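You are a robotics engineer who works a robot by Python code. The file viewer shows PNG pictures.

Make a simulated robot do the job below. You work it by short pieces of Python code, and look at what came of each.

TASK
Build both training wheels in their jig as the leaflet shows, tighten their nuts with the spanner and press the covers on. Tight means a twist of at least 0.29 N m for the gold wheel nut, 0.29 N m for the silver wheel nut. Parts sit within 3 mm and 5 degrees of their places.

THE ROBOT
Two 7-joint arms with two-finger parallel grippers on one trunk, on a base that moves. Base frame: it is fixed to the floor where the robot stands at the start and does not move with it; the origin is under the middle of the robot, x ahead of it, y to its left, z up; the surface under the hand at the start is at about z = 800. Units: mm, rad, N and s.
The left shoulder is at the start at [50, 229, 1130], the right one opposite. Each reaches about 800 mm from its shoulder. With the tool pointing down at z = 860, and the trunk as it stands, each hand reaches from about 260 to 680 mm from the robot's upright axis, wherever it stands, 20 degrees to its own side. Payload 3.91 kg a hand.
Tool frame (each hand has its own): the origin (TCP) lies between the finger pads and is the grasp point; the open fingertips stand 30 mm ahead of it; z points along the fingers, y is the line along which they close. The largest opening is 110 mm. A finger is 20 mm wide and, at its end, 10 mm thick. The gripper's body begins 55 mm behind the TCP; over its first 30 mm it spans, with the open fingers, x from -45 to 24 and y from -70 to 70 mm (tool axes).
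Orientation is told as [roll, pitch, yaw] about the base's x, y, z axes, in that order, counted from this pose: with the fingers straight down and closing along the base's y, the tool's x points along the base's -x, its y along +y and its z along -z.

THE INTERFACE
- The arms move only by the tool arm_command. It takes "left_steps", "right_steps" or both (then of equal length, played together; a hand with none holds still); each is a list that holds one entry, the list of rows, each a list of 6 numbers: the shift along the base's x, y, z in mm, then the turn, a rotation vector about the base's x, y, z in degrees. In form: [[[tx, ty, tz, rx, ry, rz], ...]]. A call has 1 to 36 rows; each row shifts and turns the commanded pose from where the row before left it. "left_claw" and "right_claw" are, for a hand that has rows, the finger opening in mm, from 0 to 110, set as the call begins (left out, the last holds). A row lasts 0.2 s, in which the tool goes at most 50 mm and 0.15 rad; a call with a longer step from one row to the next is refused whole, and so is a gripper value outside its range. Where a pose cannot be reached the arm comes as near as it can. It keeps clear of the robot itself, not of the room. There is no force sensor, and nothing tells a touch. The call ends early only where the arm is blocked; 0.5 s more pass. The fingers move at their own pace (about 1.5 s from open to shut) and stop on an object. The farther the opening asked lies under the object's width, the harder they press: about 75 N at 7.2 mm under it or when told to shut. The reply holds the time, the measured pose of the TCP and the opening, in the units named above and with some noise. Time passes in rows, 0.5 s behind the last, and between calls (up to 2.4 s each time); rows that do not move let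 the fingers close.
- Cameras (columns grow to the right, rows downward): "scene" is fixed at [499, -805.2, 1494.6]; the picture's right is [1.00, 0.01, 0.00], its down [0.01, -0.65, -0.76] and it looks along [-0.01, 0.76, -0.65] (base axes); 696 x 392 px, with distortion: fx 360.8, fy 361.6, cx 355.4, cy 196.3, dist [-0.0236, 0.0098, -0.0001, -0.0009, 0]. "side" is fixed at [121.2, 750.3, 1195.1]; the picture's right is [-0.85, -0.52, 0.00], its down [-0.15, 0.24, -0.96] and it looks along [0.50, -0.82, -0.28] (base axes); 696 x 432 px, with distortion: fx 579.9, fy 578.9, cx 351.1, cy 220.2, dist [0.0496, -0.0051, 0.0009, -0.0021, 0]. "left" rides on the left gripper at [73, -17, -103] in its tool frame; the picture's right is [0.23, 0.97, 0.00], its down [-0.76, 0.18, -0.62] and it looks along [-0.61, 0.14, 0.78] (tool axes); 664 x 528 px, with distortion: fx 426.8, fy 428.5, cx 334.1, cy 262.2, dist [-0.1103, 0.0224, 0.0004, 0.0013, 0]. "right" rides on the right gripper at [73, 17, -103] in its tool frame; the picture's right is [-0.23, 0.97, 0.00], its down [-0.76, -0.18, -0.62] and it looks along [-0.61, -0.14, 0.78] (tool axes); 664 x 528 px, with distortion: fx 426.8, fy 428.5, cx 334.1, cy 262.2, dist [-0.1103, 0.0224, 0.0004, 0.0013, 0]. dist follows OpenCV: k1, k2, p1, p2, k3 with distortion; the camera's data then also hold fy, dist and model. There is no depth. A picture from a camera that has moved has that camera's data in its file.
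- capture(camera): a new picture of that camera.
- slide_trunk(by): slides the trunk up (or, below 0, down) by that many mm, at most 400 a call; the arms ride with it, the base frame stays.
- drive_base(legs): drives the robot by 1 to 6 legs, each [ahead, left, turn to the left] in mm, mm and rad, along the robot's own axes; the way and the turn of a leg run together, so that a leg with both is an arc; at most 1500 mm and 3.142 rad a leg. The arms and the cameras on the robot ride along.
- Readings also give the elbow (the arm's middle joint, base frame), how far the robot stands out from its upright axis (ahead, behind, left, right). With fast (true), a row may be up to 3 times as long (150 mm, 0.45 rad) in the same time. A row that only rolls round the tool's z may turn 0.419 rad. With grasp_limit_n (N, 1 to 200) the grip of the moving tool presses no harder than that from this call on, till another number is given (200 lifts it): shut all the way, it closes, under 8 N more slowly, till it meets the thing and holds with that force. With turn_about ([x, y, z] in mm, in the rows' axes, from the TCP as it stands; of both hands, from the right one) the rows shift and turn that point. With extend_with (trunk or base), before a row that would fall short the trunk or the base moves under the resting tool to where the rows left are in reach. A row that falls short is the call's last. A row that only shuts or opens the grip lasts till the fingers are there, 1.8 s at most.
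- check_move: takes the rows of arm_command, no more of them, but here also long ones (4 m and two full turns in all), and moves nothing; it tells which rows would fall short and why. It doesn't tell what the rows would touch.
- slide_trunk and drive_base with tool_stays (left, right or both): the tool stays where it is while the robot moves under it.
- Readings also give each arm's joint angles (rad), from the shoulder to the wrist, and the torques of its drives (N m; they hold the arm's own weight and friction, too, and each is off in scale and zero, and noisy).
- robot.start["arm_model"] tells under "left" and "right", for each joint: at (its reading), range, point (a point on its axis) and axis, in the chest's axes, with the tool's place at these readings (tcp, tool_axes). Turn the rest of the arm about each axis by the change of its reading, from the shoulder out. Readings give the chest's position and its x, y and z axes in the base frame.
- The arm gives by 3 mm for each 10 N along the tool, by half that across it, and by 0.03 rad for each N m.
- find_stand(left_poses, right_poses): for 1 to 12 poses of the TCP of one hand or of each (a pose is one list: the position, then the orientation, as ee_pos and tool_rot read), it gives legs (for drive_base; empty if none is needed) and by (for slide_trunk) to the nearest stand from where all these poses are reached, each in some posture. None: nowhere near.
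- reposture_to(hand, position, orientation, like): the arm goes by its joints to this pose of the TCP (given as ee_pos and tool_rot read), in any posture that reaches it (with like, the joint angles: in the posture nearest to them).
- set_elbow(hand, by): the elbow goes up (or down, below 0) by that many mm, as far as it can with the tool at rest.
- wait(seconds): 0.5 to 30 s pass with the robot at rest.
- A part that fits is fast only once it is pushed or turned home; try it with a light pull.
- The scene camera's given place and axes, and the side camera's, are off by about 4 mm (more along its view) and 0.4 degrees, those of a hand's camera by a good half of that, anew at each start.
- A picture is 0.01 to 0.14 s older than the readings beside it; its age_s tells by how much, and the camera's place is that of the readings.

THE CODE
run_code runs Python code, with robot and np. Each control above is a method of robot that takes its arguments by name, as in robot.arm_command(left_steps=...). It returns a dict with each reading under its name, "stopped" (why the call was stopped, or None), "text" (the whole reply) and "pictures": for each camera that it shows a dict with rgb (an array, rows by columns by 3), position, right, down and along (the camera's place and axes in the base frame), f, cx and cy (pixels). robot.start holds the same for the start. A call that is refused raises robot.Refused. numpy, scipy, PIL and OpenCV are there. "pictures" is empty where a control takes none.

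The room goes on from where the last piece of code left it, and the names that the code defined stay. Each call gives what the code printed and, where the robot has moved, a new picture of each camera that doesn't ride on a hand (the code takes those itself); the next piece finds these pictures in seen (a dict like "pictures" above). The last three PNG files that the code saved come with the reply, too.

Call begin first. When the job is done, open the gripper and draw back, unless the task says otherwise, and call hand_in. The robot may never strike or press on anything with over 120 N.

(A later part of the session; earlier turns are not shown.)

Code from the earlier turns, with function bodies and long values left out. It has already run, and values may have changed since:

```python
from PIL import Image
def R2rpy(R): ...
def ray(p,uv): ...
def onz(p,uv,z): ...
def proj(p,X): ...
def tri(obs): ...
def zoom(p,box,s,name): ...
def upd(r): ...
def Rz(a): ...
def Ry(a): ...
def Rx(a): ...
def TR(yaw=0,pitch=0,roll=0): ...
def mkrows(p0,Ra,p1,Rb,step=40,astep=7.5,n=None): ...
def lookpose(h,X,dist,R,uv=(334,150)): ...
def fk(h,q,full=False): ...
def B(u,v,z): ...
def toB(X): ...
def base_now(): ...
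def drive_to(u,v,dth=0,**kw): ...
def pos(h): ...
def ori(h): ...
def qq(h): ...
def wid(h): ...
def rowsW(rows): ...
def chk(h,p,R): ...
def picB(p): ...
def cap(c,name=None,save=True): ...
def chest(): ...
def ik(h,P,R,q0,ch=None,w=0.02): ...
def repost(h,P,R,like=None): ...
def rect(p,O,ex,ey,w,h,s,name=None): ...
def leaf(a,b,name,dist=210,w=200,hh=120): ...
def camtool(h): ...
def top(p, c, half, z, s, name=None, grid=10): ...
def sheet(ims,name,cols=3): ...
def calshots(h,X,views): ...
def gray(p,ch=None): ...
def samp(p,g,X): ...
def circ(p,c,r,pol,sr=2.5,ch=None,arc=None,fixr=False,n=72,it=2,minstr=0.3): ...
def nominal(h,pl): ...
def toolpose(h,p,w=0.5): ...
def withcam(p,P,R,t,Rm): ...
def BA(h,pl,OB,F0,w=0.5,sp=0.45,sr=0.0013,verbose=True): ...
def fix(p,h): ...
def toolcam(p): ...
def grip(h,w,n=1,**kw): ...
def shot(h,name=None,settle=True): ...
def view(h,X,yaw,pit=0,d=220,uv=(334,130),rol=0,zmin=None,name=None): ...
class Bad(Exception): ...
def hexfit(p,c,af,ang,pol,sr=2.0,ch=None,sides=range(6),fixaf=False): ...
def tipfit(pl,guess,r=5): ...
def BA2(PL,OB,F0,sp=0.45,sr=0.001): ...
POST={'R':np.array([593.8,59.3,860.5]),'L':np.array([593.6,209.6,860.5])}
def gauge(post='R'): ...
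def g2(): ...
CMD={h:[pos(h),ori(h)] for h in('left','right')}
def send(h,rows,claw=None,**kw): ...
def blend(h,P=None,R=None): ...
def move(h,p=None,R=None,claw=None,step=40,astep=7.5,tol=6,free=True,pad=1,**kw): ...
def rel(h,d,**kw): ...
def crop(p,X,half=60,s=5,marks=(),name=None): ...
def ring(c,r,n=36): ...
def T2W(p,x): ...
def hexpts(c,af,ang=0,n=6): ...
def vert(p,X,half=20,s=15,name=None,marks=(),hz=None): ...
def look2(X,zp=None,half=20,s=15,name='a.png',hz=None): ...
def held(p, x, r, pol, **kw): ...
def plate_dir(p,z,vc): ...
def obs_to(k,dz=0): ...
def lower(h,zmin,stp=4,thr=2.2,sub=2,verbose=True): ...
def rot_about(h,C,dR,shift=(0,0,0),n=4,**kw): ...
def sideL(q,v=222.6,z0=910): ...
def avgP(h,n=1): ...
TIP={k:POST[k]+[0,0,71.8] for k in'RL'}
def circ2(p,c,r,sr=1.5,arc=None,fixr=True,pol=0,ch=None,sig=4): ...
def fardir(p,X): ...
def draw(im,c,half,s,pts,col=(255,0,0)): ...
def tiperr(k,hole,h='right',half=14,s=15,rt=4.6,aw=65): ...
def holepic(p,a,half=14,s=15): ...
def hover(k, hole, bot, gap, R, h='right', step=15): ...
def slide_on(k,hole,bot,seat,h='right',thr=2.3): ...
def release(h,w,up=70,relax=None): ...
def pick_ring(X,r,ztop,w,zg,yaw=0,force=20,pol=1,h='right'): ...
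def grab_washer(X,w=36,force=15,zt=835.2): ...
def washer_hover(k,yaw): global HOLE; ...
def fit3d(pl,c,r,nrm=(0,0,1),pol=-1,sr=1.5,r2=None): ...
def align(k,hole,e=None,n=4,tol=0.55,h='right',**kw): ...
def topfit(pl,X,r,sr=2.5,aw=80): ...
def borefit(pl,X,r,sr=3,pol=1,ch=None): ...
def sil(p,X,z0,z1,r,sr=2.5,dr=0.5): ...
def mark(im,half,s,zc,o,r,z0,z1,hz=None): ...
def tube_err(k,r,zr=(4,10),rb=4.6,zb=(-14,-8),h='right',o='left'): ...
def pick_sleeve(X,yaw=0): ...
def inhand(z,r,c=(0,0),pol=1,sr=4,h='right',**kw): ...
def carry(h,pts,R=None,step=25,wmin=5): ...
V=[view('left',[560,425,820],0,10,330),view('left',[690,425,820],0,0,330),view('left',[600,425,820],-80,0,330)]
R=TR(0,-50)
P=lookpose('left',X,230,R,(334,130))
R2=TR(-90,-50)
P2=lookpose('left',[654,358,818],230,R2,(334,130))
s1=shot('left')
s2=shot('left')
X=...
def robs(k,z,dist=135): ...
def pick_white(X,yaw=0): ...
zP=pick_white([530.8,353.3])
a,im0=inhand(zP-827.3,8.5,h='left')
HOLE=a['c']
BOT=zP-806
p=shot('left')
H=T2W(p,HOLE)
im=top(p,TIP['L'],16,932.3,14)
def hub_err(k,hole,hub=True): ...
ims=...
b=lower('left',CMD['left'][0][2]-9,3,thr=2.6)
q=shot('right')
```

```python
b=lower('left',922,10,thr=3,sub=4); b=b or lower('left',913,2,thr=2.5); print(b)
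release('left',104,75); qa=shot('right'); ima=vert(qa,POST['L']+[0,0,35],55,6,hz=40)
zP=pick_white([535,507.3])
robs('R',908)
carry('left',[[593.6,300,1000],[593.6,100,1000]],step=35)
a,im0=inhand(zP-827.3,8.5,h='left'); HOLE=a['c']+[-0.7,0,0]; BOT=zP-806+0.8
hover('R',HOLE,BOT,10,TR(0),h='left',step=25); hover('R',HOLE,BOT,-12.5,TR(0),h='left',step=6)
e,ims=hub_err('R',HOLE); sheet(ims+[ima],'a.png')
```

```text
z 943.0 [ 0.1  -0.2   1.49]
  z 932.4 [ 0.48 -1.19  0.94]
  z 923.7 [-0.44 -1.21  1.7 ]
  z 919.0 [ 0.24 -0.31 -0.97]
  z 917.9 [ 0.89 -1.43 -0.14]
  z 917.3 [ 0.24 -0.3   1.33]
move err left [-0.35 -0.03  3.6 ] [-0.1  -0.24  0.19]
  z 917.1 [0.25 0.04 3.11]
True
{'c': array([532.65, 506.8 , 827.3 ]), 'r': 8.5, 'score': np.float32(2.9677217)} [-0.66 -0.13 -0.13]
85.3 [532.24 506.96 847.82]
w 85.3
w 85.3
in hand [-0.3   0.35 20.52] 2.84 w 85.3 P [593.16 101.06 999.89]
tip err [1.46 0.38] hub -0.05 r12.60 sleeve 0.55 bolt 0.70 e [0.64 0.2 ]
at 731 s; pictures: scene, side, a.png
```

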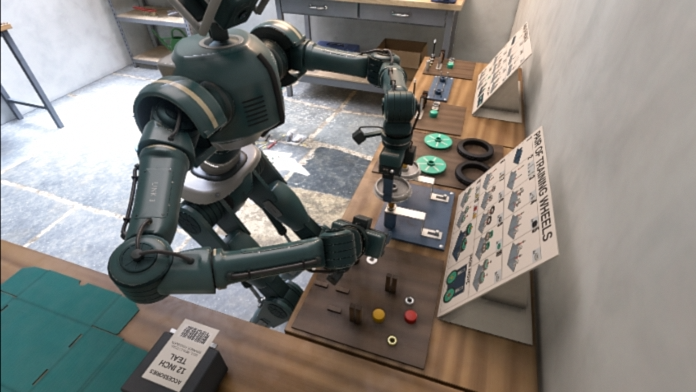

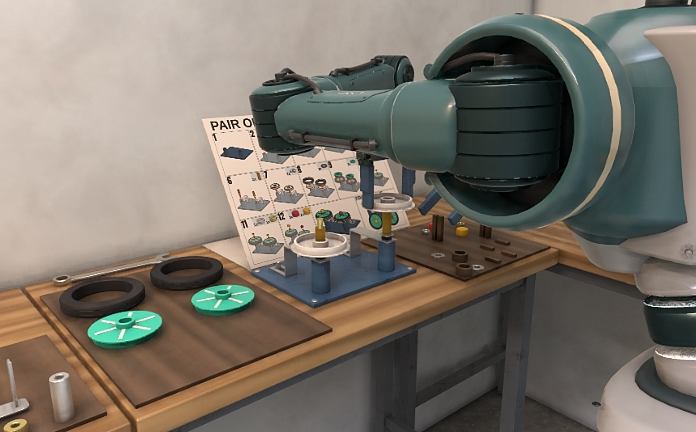

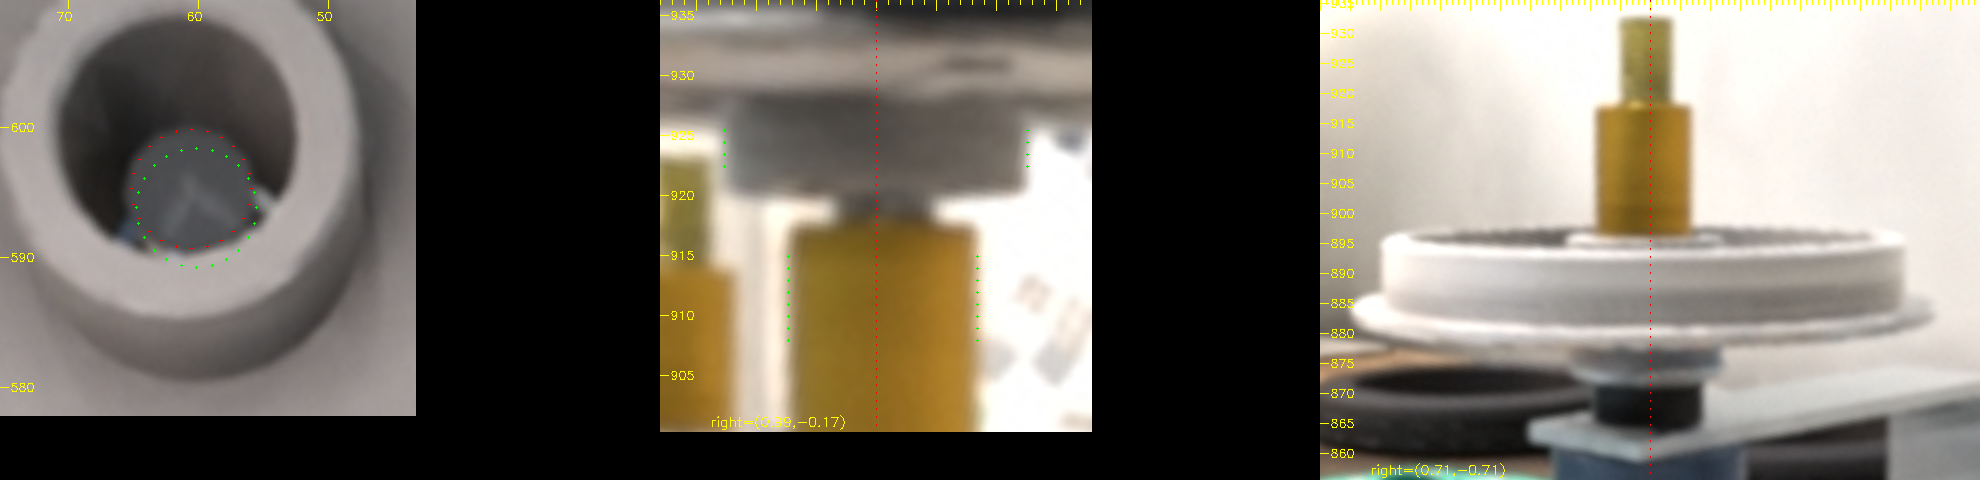

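```python
rel('left',[0.6,0.2,0],free=False,pad=2)
for i in range(3):
    e,ims=hub_err('R',HOLE)
    if np.linalg.norm(e)<0.5: break
    if np.linalg.norm(e)>2.5: raise Bad('odd')
    rel('left',[*(0.8*e),0],free=False,pad=2)
b=lower('left',CMD['left'][0][2]-9,3,thr=2.8)
if not b:
    b=lower('left',922,10,thr=3,sub=4)
    if not b:
        print(lower('left',913,2,thr=2.5))
        release('left',104,75)
qa=shot('right'); ima=vert(qa,POST['R']+[0,0,35],55,6,hz=40)
Image.fromarray(ima).save('a.png')
if not b:
    move('left',[600,350,990],TR(0),claw=110)
    V=[view('left',[790,350,828],0,0,290,uv=(334,170)),view('left',[770,350,828],-90,0,290),view('left',[760,495,828],-90,0,290),view('left',[780,495,828],0,0,290,uv=(334,170))]
    for p,X in zip(V,[(795.5,350)]*2+[(785.5,495)]*2):
        a=circ2(p,[*X,828],43.5,4,fixr=False); print(a)
    sheet([top(p,X,65,828,4) for p,X in zip(V[1:3],[(795.5,350),(785.5,495)])],'b.png')
```

```text
tip err [0.25 0.1 ] hub 0.90 r12.55 sleeve 0.60 bolt 0.70 e [-0.31 -0.02]
  z 959.3 [ 0.63 -0.09 -0.01]
  z 956.8 [-0.04  0.34  0.49]
  z 953.7 [0.1  0.65 0.46]
  z 944.0 [0.73 0.65 0.76]
  z 933.5 [ 0.2  -0.18  0.22]
  z 924.8 [ 1.19 -0.44  1.47]
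  z 921.8 [ 0.86 -0.52 -0.23]
  z 920.1 [0.18 0.49 0.08]
  z 918.1 [ 1.07 -0.18  0.11]
  z 917.2 [1.06 0.4  1.24]
  z 916.8 [ 1.06 -0.33  2.77]
True
{'c': array([791.7, 351.2, 828. ]), 'r': np.float64(43.6), 'score': np.float32(0.8438083)}
{'c': array([792.8 , 352.55, 828.  ]), 'r': np.float64(43.4), 'score': np.float32(1.3246251)}
{'c': array([783.3, 495.8, 828. ]), 'r': np.float64(43.4), 'score': np.float32(1.4085575)}
{'c': array([781.55, 494.5 , 828.  ]), 'r': np.float64(43.5), 'score': np.float32(1.1153055)}
at 756 s; pictures: scene, side, a.png, b.png
```

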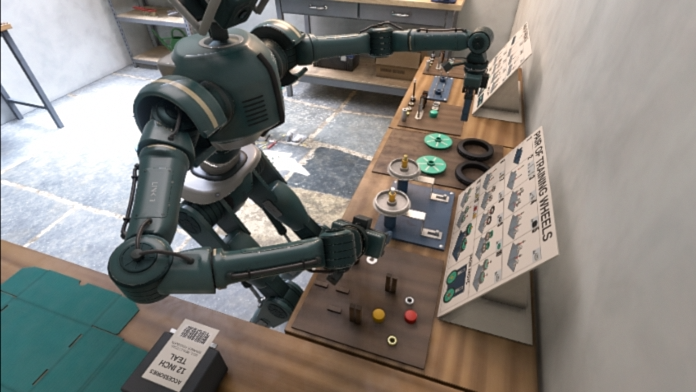

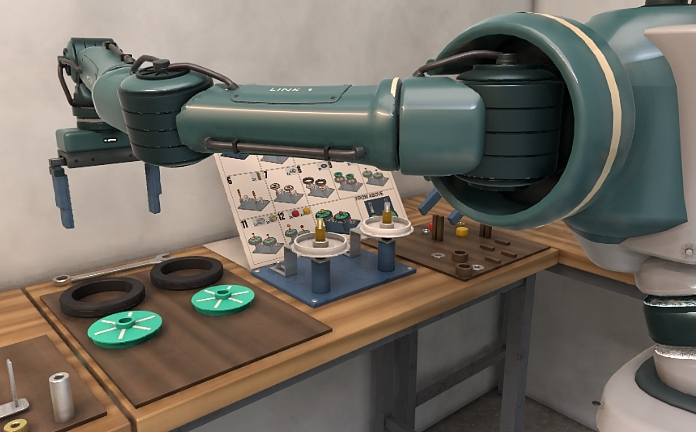

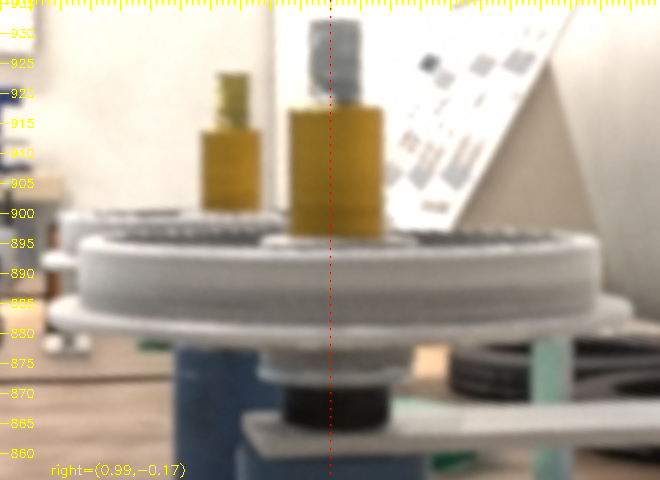

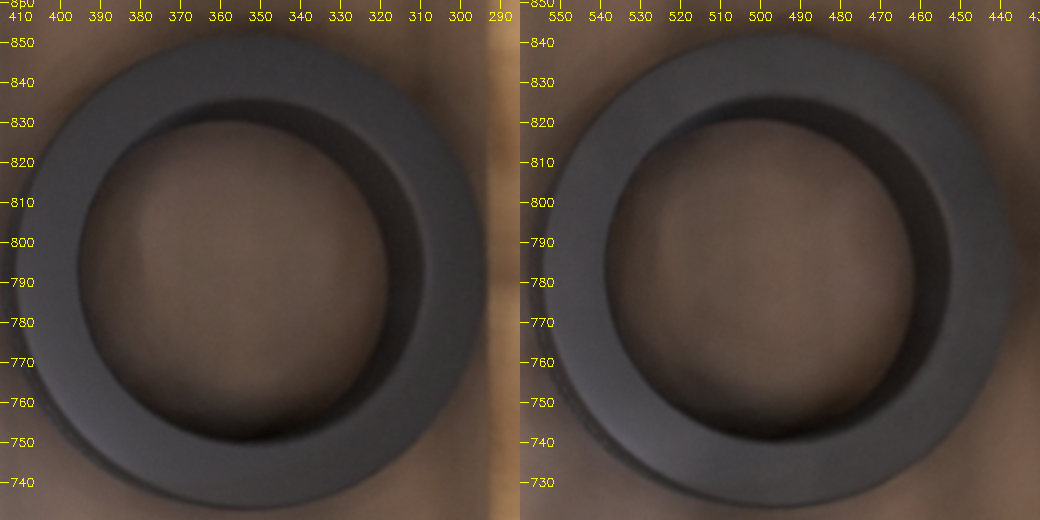

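```python
def pick_tyre(C,force=50):
    R=TR(-90); X=[C[0]-51.0,C[1]]
    move('left',[*X,950],R,claw=32); move('left',[*X,870],step=25); move('left',[*X,848],step=8,pad=2)
    grip('left',0,grasp_limit_n=7); grip('left',0,grasp_limit_n=force); p1=shot('left'); print(wid('left'),p1['P'])
    rel('left',[0,0,10],step=3); carry('left',[[X[0]-20,X[1],920]],step=20)
    return p1
def tyre_in_hand(z):
    p=shot('left'); tc=toolcam(p)
    # top inner edge on the camera side and outer edge
    a=circ2(tc,[0,51,z],43.5,4,arc=[(-60,120)],fixr=False); print(a); return p,a
p1=pick_tyre([792.5,351.8]); ZT=p1['P'][2]-827.5
carry('left',[[640,300,985]],step=25); carry('left',[[593.8-51,160,985],[593.8-51,59.3,985],[593.8-51,59.3,948]],step=25)
p,a=tyre_in_hand(ZT); q=shot('right')
sheet([top(p,POST['R'],70,896,4.5),vert(q,POST['R']+[0,0,45],70,6,hz=35)],'a.png')
```

```text
17.6 [741.72 350.9  848.81]
w 17.6
w 17.6
w 17.6
{'c': array([ 0.95, 51.  , 21.31]), 'r': np.float64(43.0), 'score': np.float32(1.8358774)}
at 774 s; pictures: scene, side, a.png
```

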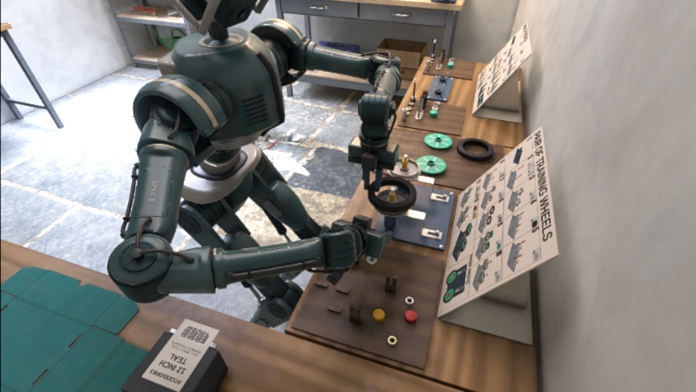

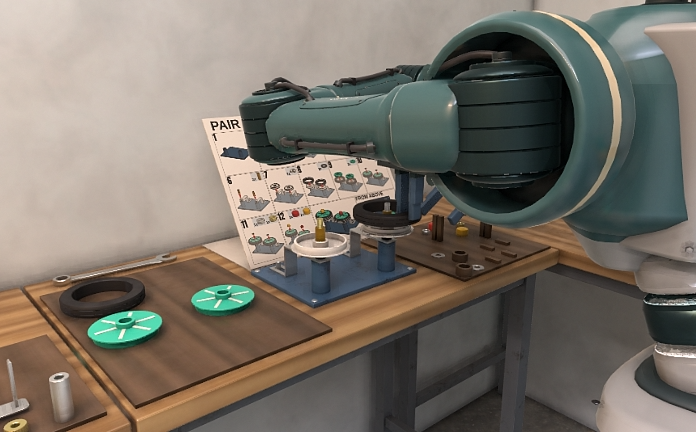

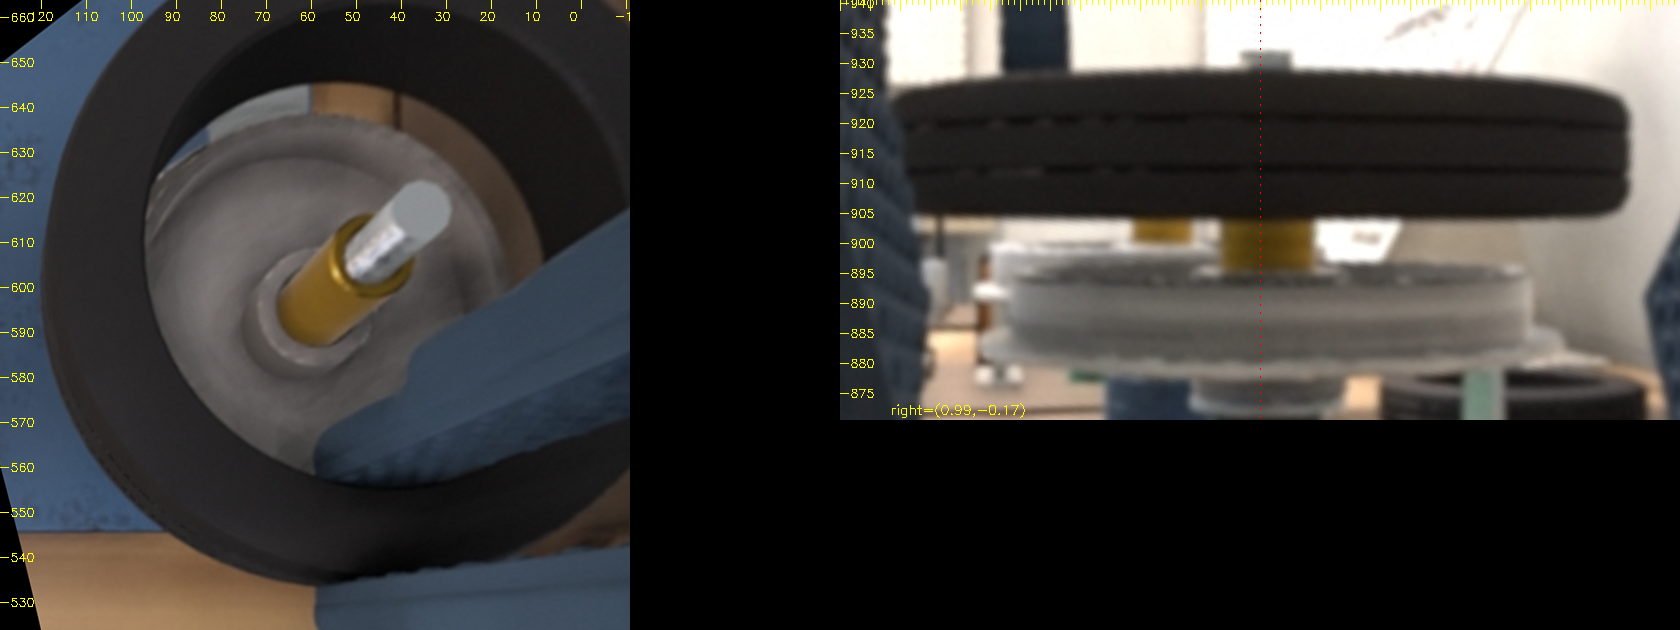

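```python
grip('right',110)
rel('left',[0.8,0,-6],step=3,free=False,pad=2)
def tyre_err(k):
    p=shot('left',settle=False); q=shot('right',settle=False); tc=toolcam(p); C=np.array([*POST[k][:2],896.])
    a=circ2(tc,[0.5,51,ZT],43.3,3,arc=[(-60,120)],fixr=False); b=circ2(tc,[0.5,51,ZT+22],43.3,3,arc=[(95,200)]); Ht=T2W(p,a['c']); Hb=T2W(p,b['c'])
    fd=fardir(p,C); w=circ2(p,C,12.6,2.5,arc=[(fd+70,fd+290)],fixr=False)
    s=circ2(p,[*C[:2],917.6],7.9,2.5,arc=[(fd+70,fd+290)])
    ex1=np.array([np.sin(np.radians(fd)),-np.cos(np.radians(fd))])
    zb=Ht[2]-22; o1,r1,ex=sil(q,C,zb+8,zb+14,61,3,1); o2,r2,_=sil(q,C,888,893,43.6,3,0.7)
    e=np.linalg.solve([ex1,ex[:2]],[ex1@(w['c']-Ht)[:2],o2-o1])
    print('tyre',Ht,Hb,a['r'],'hub',w['c'],w['r'],'sleeve',s['c'],'obs tyre %.2f r%.2f rim %.2f r%.2f'%(o1,r1,o2,r2),'e',e)
    im=top(p,C,50,896,5); draw(im,C,50,5,ring(w['c'],w['r'],24)); im2=vert(q,C+[0,0,8],70,6,hz=35); mark(im2,70,6,904,o1,r1,zb+8,zb+14,35); mark(im2,70,6,904,o2,r2,888,893,35)
    return e,[im,im2]
e,ims=tyre_err('R'); sheet(ims,'a.png')
```

```text
tyre [594.03  61.21 920.58] [596.37  58.91 898.57] 42.9 hub [594.5   59.95 896.  ] 13.0 sleeve [593.5  57.1 917.6] obs tyre 2.35 r62.00 rim 2.35 r43.25 e [-0.11 -0.62]
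at 776 s; pictures: scene, side, a.png
```

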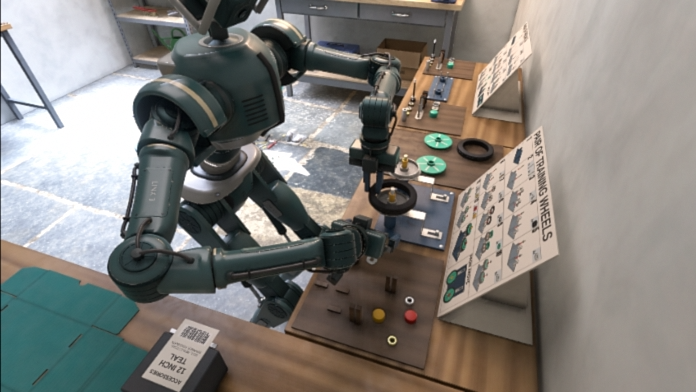

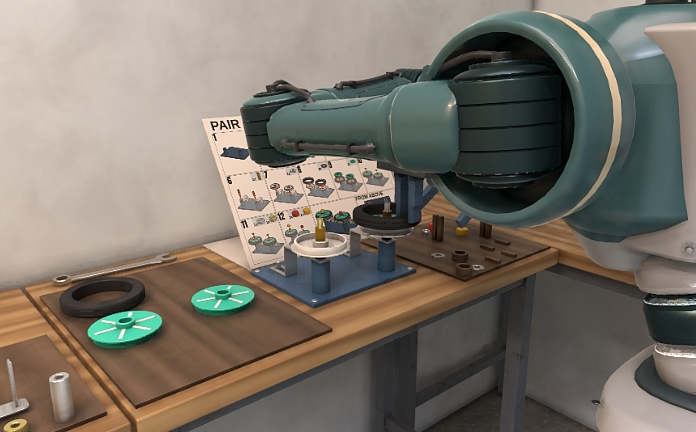

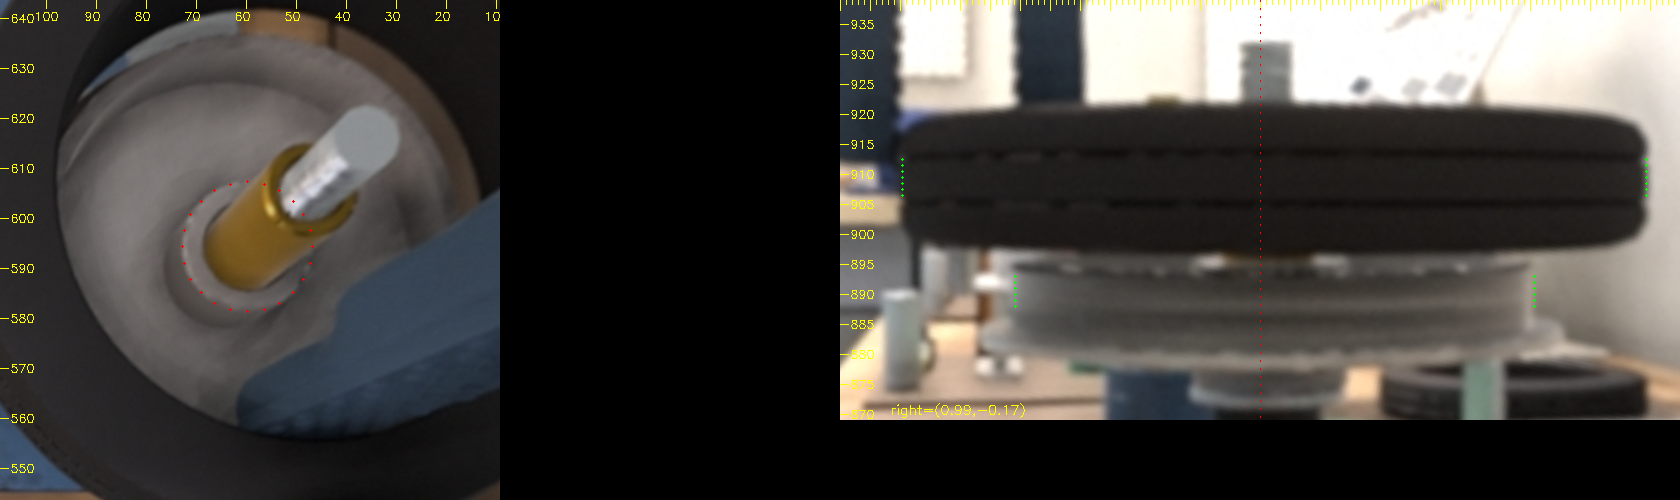

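```python
rel('left',[-0.1,-0.5,0],free=False,pad=2)
b=lower('left',CMD['left'][0][2]-16,2,thr=2.6); print(b,R2rpy(ori('left'))*1000)
q=shot('right'); p=shot('left')
sheet([top(p,POST['R'],60,896,4),vert(q,POST['R']+[0,0,38],70,6,hz=35)],'a.png')
```

```text
z 940.4 [0.42 0.76 0.43]
  z 937.6 [ 0.17  0.95 -0.42]
  z 936.1 [0.6  0.93 0.13]
  z 933.8 [ 0.07  1.14 -0.17]
  z 932.2 [0.79 1.37 0.22]
  z 930.6 [0.33 0.61 0.56]
  z 928.7 [0.2  0.66 0.66]
  z 928.3 [0.03 0.96 2.33]
False [    2.      2.  -1567.2]
at 783 s; pictures: scene, side, a.png
```

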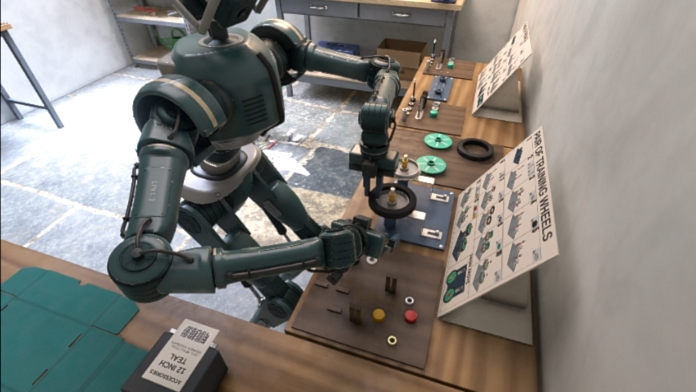

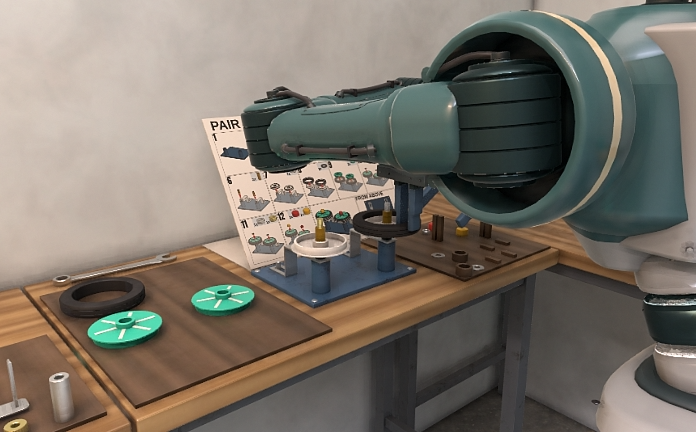

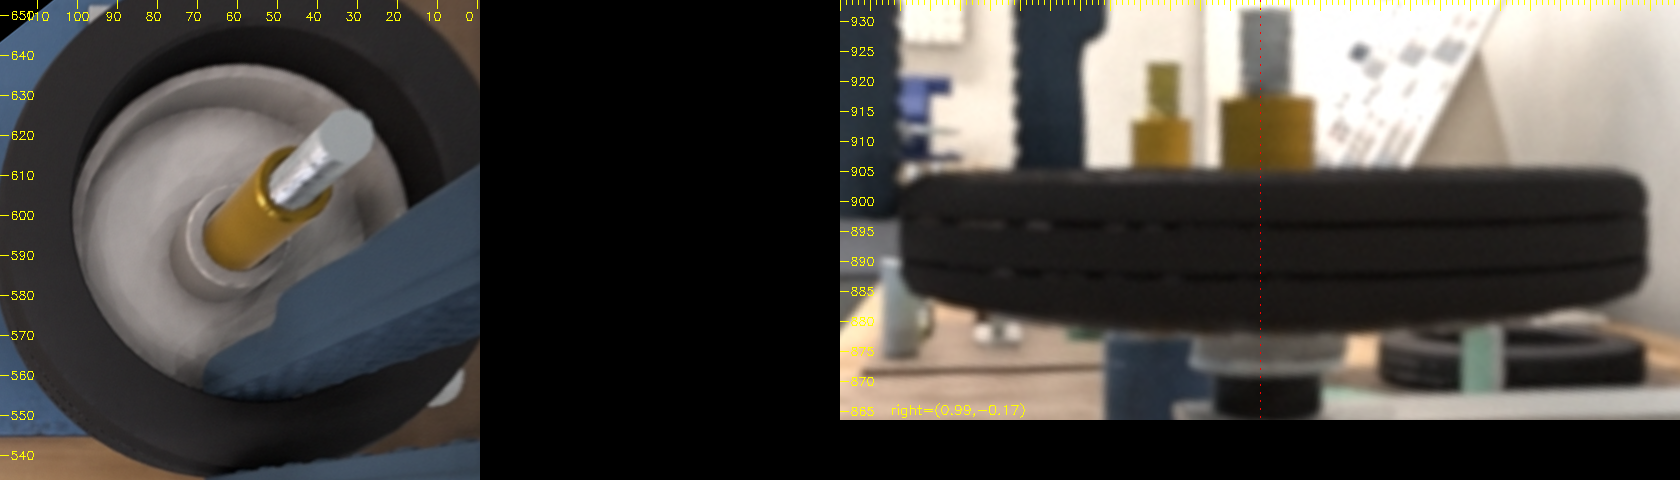

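```python
release('left',32,65)
move('left',[600,300,990],step=35)
qa=shot('right')
def robs(k,z,dist=None):
    yaw=36 if k=='L' else 85; dist=dist or (150 if k=='L' else 135); R=TR(yaw,-55); d=Rz(yaw-3)@np.array([1,0,0.]); P=POST[k]-d*dist; P[2]=z
    if np.linalg.norm(CMD['right'][0][:2]-P[:2])>30:
        move('right',[*CMD['right'][0][:2],985]); 
        t=chk('right',[P[0],P[1],985],R)
        if 'every row' not in t: print(t); raise Bad('reach')
        move('right',[P[0],P[1],985],R)
    move('right',P,R,step=25)
robs('L',915)
p1=pick_tyre([782.7,495.2]); ZT=p1['P'][2]-827.5
carry('left',[[620,350,985],[593.6-51,209.6,985],[593.6-51,208.8,955]],step=25); carry('left',[[593.6-51,208.8,896+22+2.5+ZT]],step=6)
e,ims=tyre_err('L'); sheet(ims,'a.png'); vert(qa,POST['R']+[0,0,38],70,6,hz=35,name='b.png');
```

```text
move err left [0.9  3.44 0.4 ] [-0.09  0.02  0.01]
17.7 [732.32 495.74 847.61]
w 17.7
w 17.7
w 17.7
tyre [594.62 209.31 918.25] [596.83 207.01 896.25] 42.849999999999994 hub [592.4  210.45 896.  ] 12.7 sleeve [593.4 209.8 917.6] obs tyre 2.25 r61.70 rim -0.30 r43.15 e [-2.52  1.47]
at 808 s; pictures: scene, side, a.png, b.png
```

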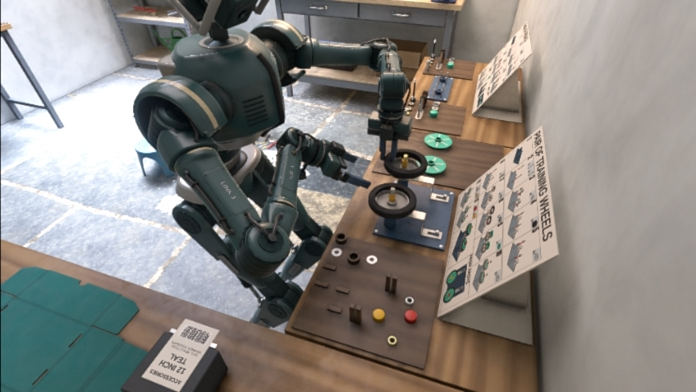

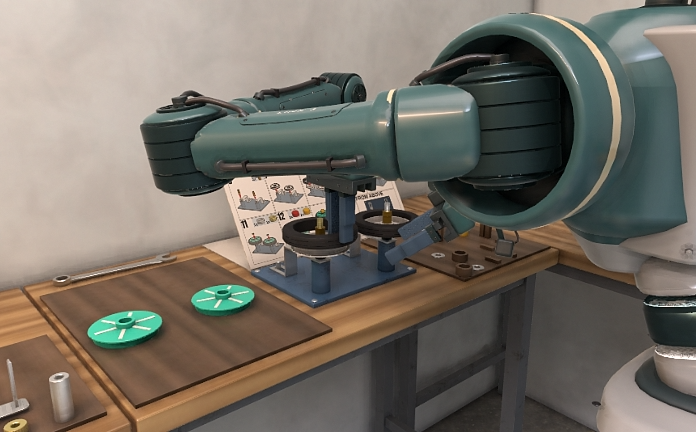

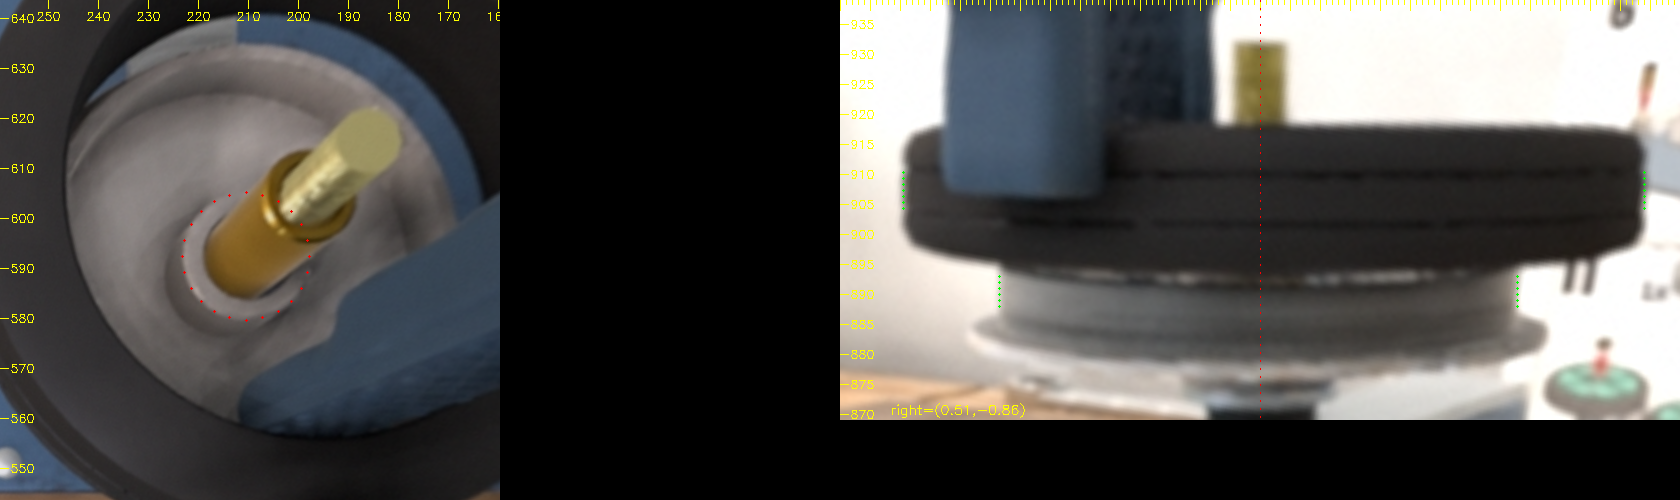

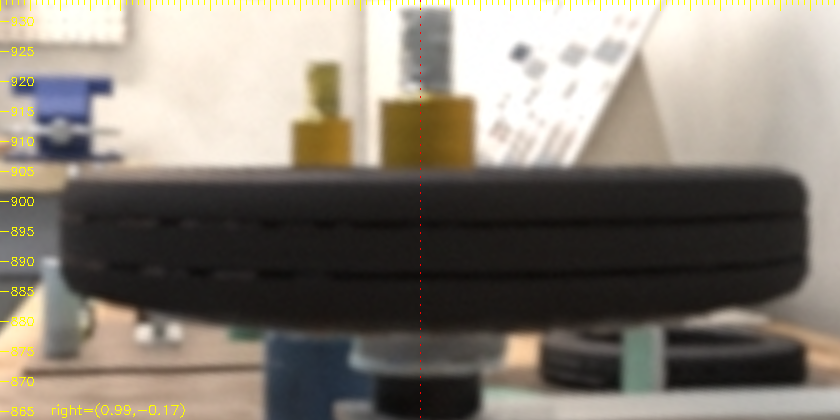

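```python
rel('left',[0,0,1.8],free=False); rel('left',[-2.3,1.4,0],free=False,pad=2)
for i in range(3):
    e,ims=tyre_err('L')
    if np.linalg.norm(e)<0.6: break
    if np.linalg.norm(e)>2.5: raise Bad('odd')
    rel('left',[*(0.8*e),0],free=False,pad=2)
b=lower('left',CMD['left'][0][2]-17,2.5,thr=2.6); print(b,R2rpy(ori('left'))*1000)
q=shot('right'); p=shot('left')
sheet([top(p,POST['L'],60,896,3.5),vert(q,POST['L']+[0,0,38],70,6,hz=35)],'a.png')
```

```text
tyre [592.64 211.11 922.05] [594.9  208.87 900.05] 42.9 hub [592.9  209.75 896.  ] 12.95 sleeve [593.15 210.2  917.6 ] obs tyre -0.15 r61.80 rim -0.25 r43.20 e [-0.71 -0.31]
tyre [591.52 210.99 922.36] [593.68 208.64 900.36] 42.849999999999994 hub [592.9  209.75 896.  ] 13.0 sleeve [593.15 210.2  917.6 ] obs tyre -0.55 r62.00 rim -0.30 r43.15 e [ 0.32 -0.1 ]
  z 939.9 [0.75 0.5  0.31]
  z 937.5 [1.24 0.22 0.42]
  z 935.6 [0.52 0.03 1.04]
  z 933.5 [ 0.26 -0.04  1.42]
  z 930.3 [0.72 0.67 0.75]
  z 927.2 [1.   0.18 0.14]
  z 927.0 [ 0.86 -0.29  1.96]
False [    4.      0.  -1569.2]
at 816 s; pictures: scene, side, a.png
```

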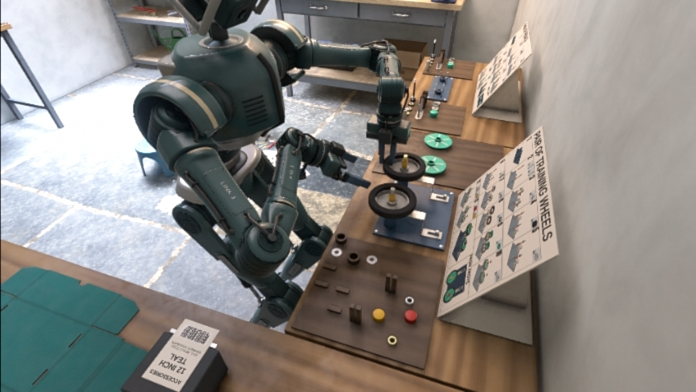

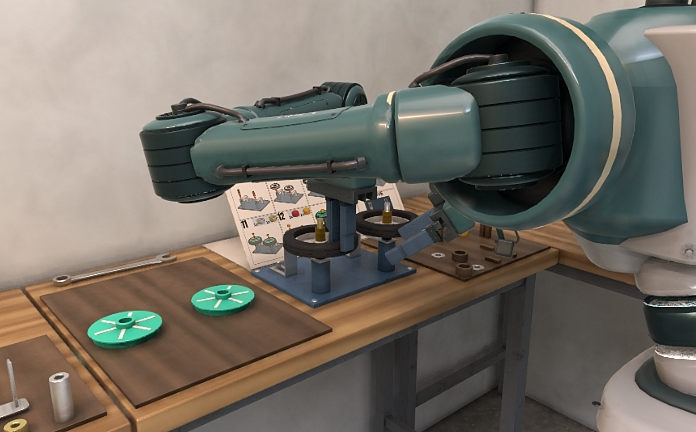

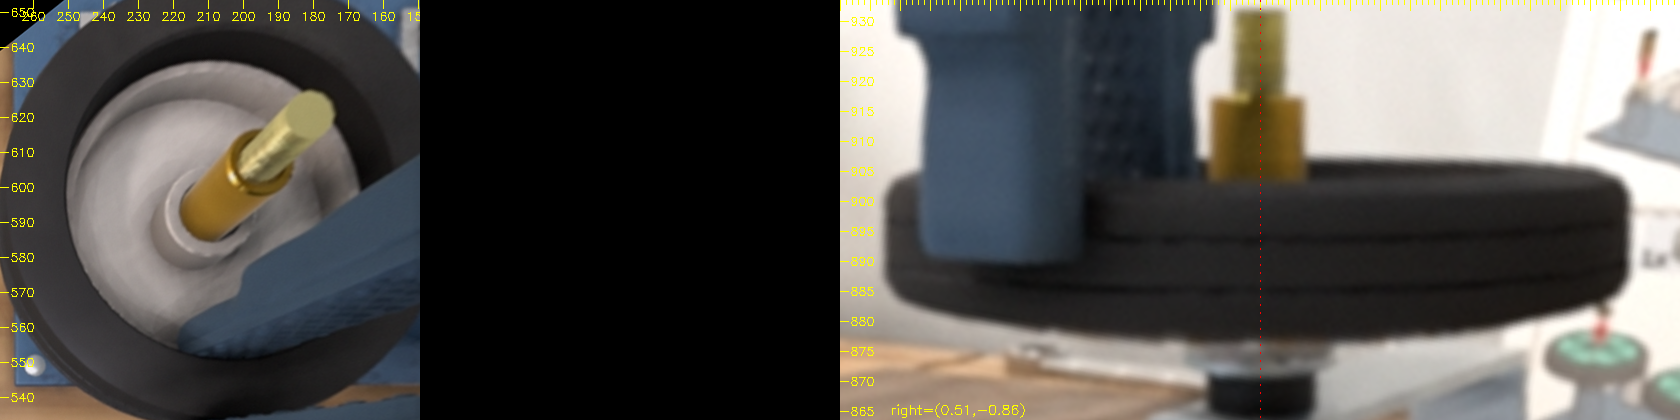

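```python
release('left',32,65)
def pick_green(X,yaw):
    move('left',[X[0],X[1],960],TR(yaw),claw=38); move('left',[X[0],X[1],875],step=25,pad=2)
    p=shot('left'); a=circ2(p,[X[0],X[1],827.3],8.5,2.5,pol=1); print(a,p['P']-CMD['left'][0]); off=0.5*(p['P']-CMD['left'][0])
    move('left',[a['c'][0]-off[0],a['c'][1]-off[1],851],step=8,pad=2)
    grip('left',0,grasp_limit_n=7); grip('left',0,grasp_limit_n=10); p1=shot('left'); print(wid('left'),p1['P'])
    rel('left',[0,0,10],step=4); a,im=inhand(p1['P'][2]-827.3,8.5,h='left'); carry('left',[[X[0],X[1],1000]])
    return p1['P'][2]
def green_err(k,hole):
    p=shot('left',settle=False); q=shot('right',settle=False); T=TIP[k]; H=T2W(p,hole)
    fd=fardir(p,T); a=circ2(p,T,4.6,2.0,arc=[(fd-75,fd+75)]); et=(a['c']-H)[:2]
    im=top(p,T,16,T[2],13); draw(im,T,16,13,ring(H,4.6,24),(0,255,0)); draw(im,T,16,13,ring(a['c'],4.6,24))
    ex1=np.array([np.sin(np.radians(fd)),-np.cos(np.radians(fd))])
    o1,r1,ex=sil(q,T,922.5,927,43.3,3,0.7); o2,r2,_=sil(q,T,910,915,7.85)
    e=np.linalg.solve([ex1,ex[:2]],[ex1@et,o2-o1])
    im2=vert(q,T+[0,0,-14],55,7,hz=29); mark(im2,55,7,T[2]-14,o1,r1,922.5,927,29); mark(im2,55,7,T[2]-14,o2,r2,910,915,29)
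    print('tip err',et,'rim %.2f r%.2f sleeve %.2f'%(o1,r1,o2),'e',e); return e,[im,im2]
zP=pick_green([653.4,357.2],-74.4)
carry('left',[[593.6,260,1000]],TR(-60))
a,im0=inhand(zP-827.3,8.5,h='left'); HOLE=a['c']+[-0.7,0,0]; BOT=zP-806+0.5
hover('L',HOLE,BOT,10,TR(-60),h='left',step=25); hover('L',HOLE,BOT,-12,TR(-60),h='left',step=6)
e,ims=green_err('L',HOLE); sheet(ims,'a.png')
```

```text
{'c': array([653.55, 357.4 , 827.3 ]), 'r': 8.5, 'score': np.float32(2.5109062)} [1.7  0.26 0.14]
24.6 [652.94 357.29 852.63]
in hand [-0.3   0.6  25.33] 1.65 w 24.6 P [653.4  357.65 861.64]
w 24.6
w 24.6
in hand [-0.35  0.4  25.33] 0.81 w 24.6 P [ 593.45  259.73 1001.46]
tip err [-1.33 -0.13] rim 0.80 r42.60 sleeve -0.55 e [-1.86  0.46]
at 832 s; pictures: scene, side, a.png
```

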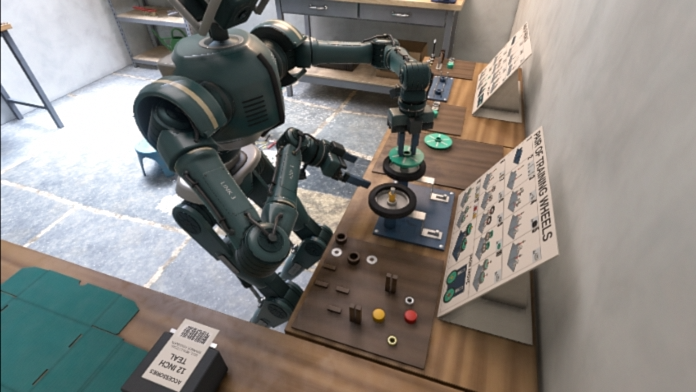

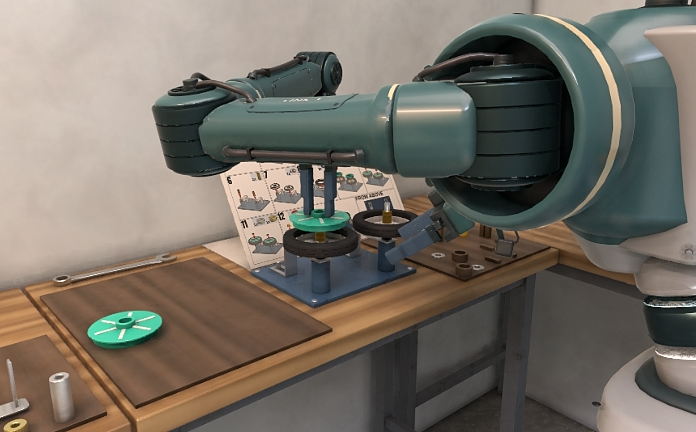

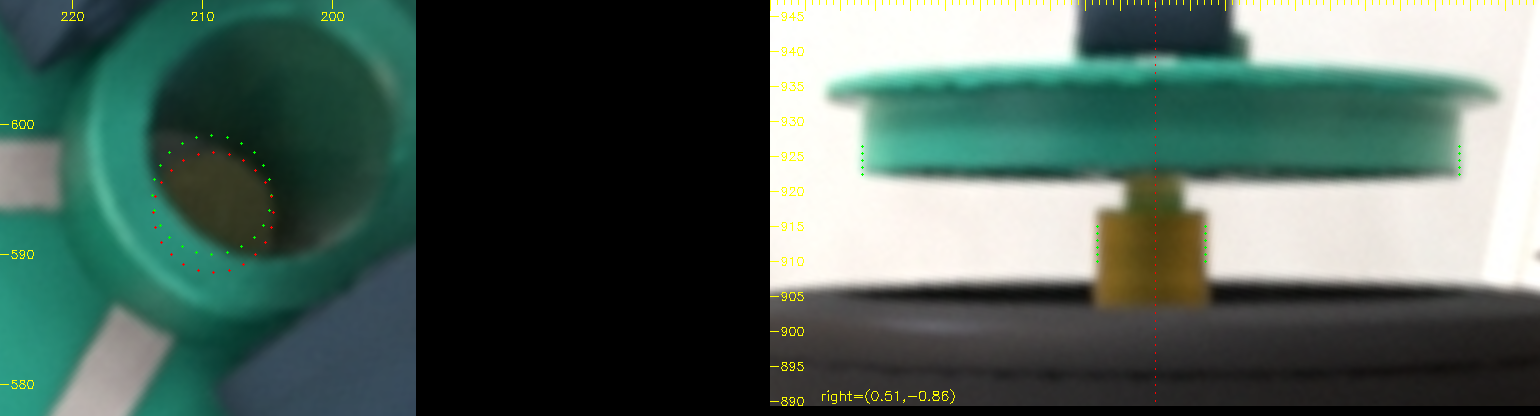

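```python
def green_on(k,e):
    rel('left',[e[0],e[1],-2],free=False,pad=2)
    for i in range(4):
        e,ims=green_err(k,HOLE)
        if np.linalg.norm(e)<0.45: break
        if np.linalg.norm(e)>2.5: raise Bad('odd')
        rel('left',[*(0.8*e),0],free=False,pad=2)
    b=lower('left',896+BOT-5,3,thr=2.8); print(b,R2rpy(ori('left'))*1000)
    q=shot('right'); p=shot('left')
    sheet([top(p,POST[k],60,910,3.5),vert(q,POST[k]+[0,0,43],70,6,hz=35)],'a.png')
green_on('L',e)
```

```text
tip err [ 0.85 -0.13] rim -0.85 r42.95 sleeve -0.55 e [0.68 0.05]
tip err [ 0.8  -0.09] rim -0.75 r42.90 sleeve -0.55 e [0.6  0.13]
tip err [ 0.84 -0.14] rim -0.80 r42.95 sleeve -0.50 e [0.67 0.05]
tip err [-0.06 -0.71] rim -0.60 r42.70 sleeve -0.55 e [-0.42 -0.31]
  z 962.8 [ 0.25 -0.18  0.23]
  z 960.6 [-0.35 -0.03  1.1 ]
  z 958.4 [0.31 0.62 1.9 ]
  z 955.5 [ 1.02 -0.32  1.94]
  z 951.7 [0.29 0.05 1.16]
  z 947.5 [ 1.18  0.28 -0.05]
  z 945.7 [ 0.66 -0.51  1.16]
  z 941.7 [ 0.85 -0.74  0.12]
  z 942.0 [-0.63  0.08  3.44]
True [   -1.     -3.  -1044.2]
at 844 s; pictures: scene, side, a.png
```

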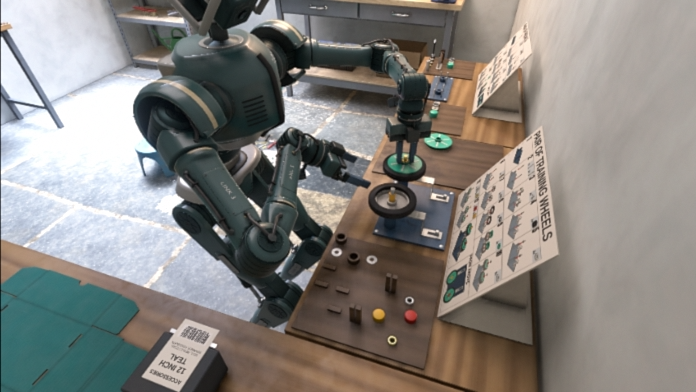

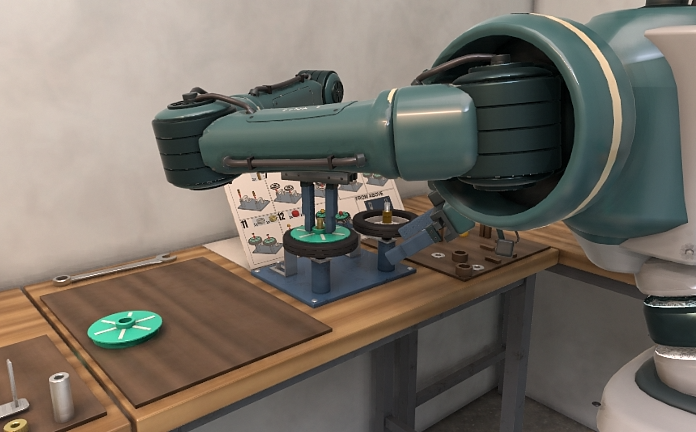

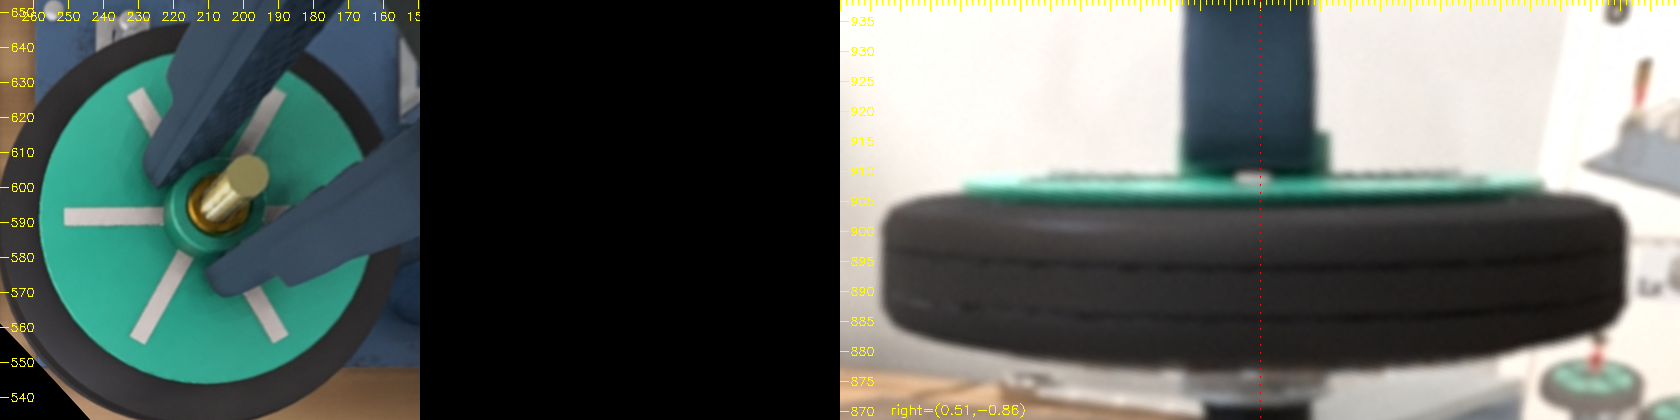

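```python
release('left',40,60)
qa=shot('right'); vert(qa,POST['L']+[0,0,48],40,10,hz=28,name='b.png')
zP=pick_green([654.4,506.6],0)
robs('R',915)
carry('left',[[600,300,1000],[593.8,100,1000]],TR(0),step=30)
a,im0=inhand(zP-827.3,8.5,h='left'); HOLE=a['c']+[-0.7,0,0]; BOT=zP-806+0.5
hover('R',HOLE,BOT,10,TR(0),h='left',step=25); hover('R',HOLE,BOT,-11,TR(0),h='left',step=6)
e,ims=green_err('R',HOLE); sheet(ims,'c.png')
if np.linalg.norm(e)<3: green_on('R',e)
```

```text
{'c': array([652.8 , 508.45, 827.3 ]), 'r': 8.5, 'score': np.float32(2.3278143)} [-0.4   1.51  0.76]
25.4 [653.2  508.81 852.39]
in hand [-0.05  0.4  25.09] 1.80 w 25.4 P [655.42 508.06 861.32]
w 25.4
w 25.4
in hand [-0.15  0.25 25.09] 1.11 w 25.4 P [593.42 100.37 999.77]
tip err [ 0.92 -0.25] rim -0.90 r42.75 sleeve -0.00 e [ 0.87 -0.26]
tip err [0.91 0.29] rim -0.90 r42.95 sleeve -0.05 e [0.92 0.3 ]
tip err [-0.67  0.83] rim 0.50 r42.95 sleeve -0.10 e [-0.45  0.88]
tip err [-0.2  -0.04] rim 0.05 r42.85 sleeve -0.05 e [-0.1  -0.02]
  z 963.9 [-0.08  0.38  0.75]
  z 961.2 [0.09 0.27 1.02]
  z 957.9 [0.83 0.9  0.74]
  z 955.5 [-0.29  0.12  1.33]
  z 952.8 [0.98 1.46 1.59]
  z 949.9 [0.71 0.56 1.76]
  z 945.4 [0.13 0.87 0.2 ]
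  z 943.0 [ 1.37 -0.03  0.86]
  z 942.1 [0.33 0.35 2.87]
True [ 1.  -4.   0.8]
at 879 s; pictures: scene, side, b.png, c.png, a.png
```

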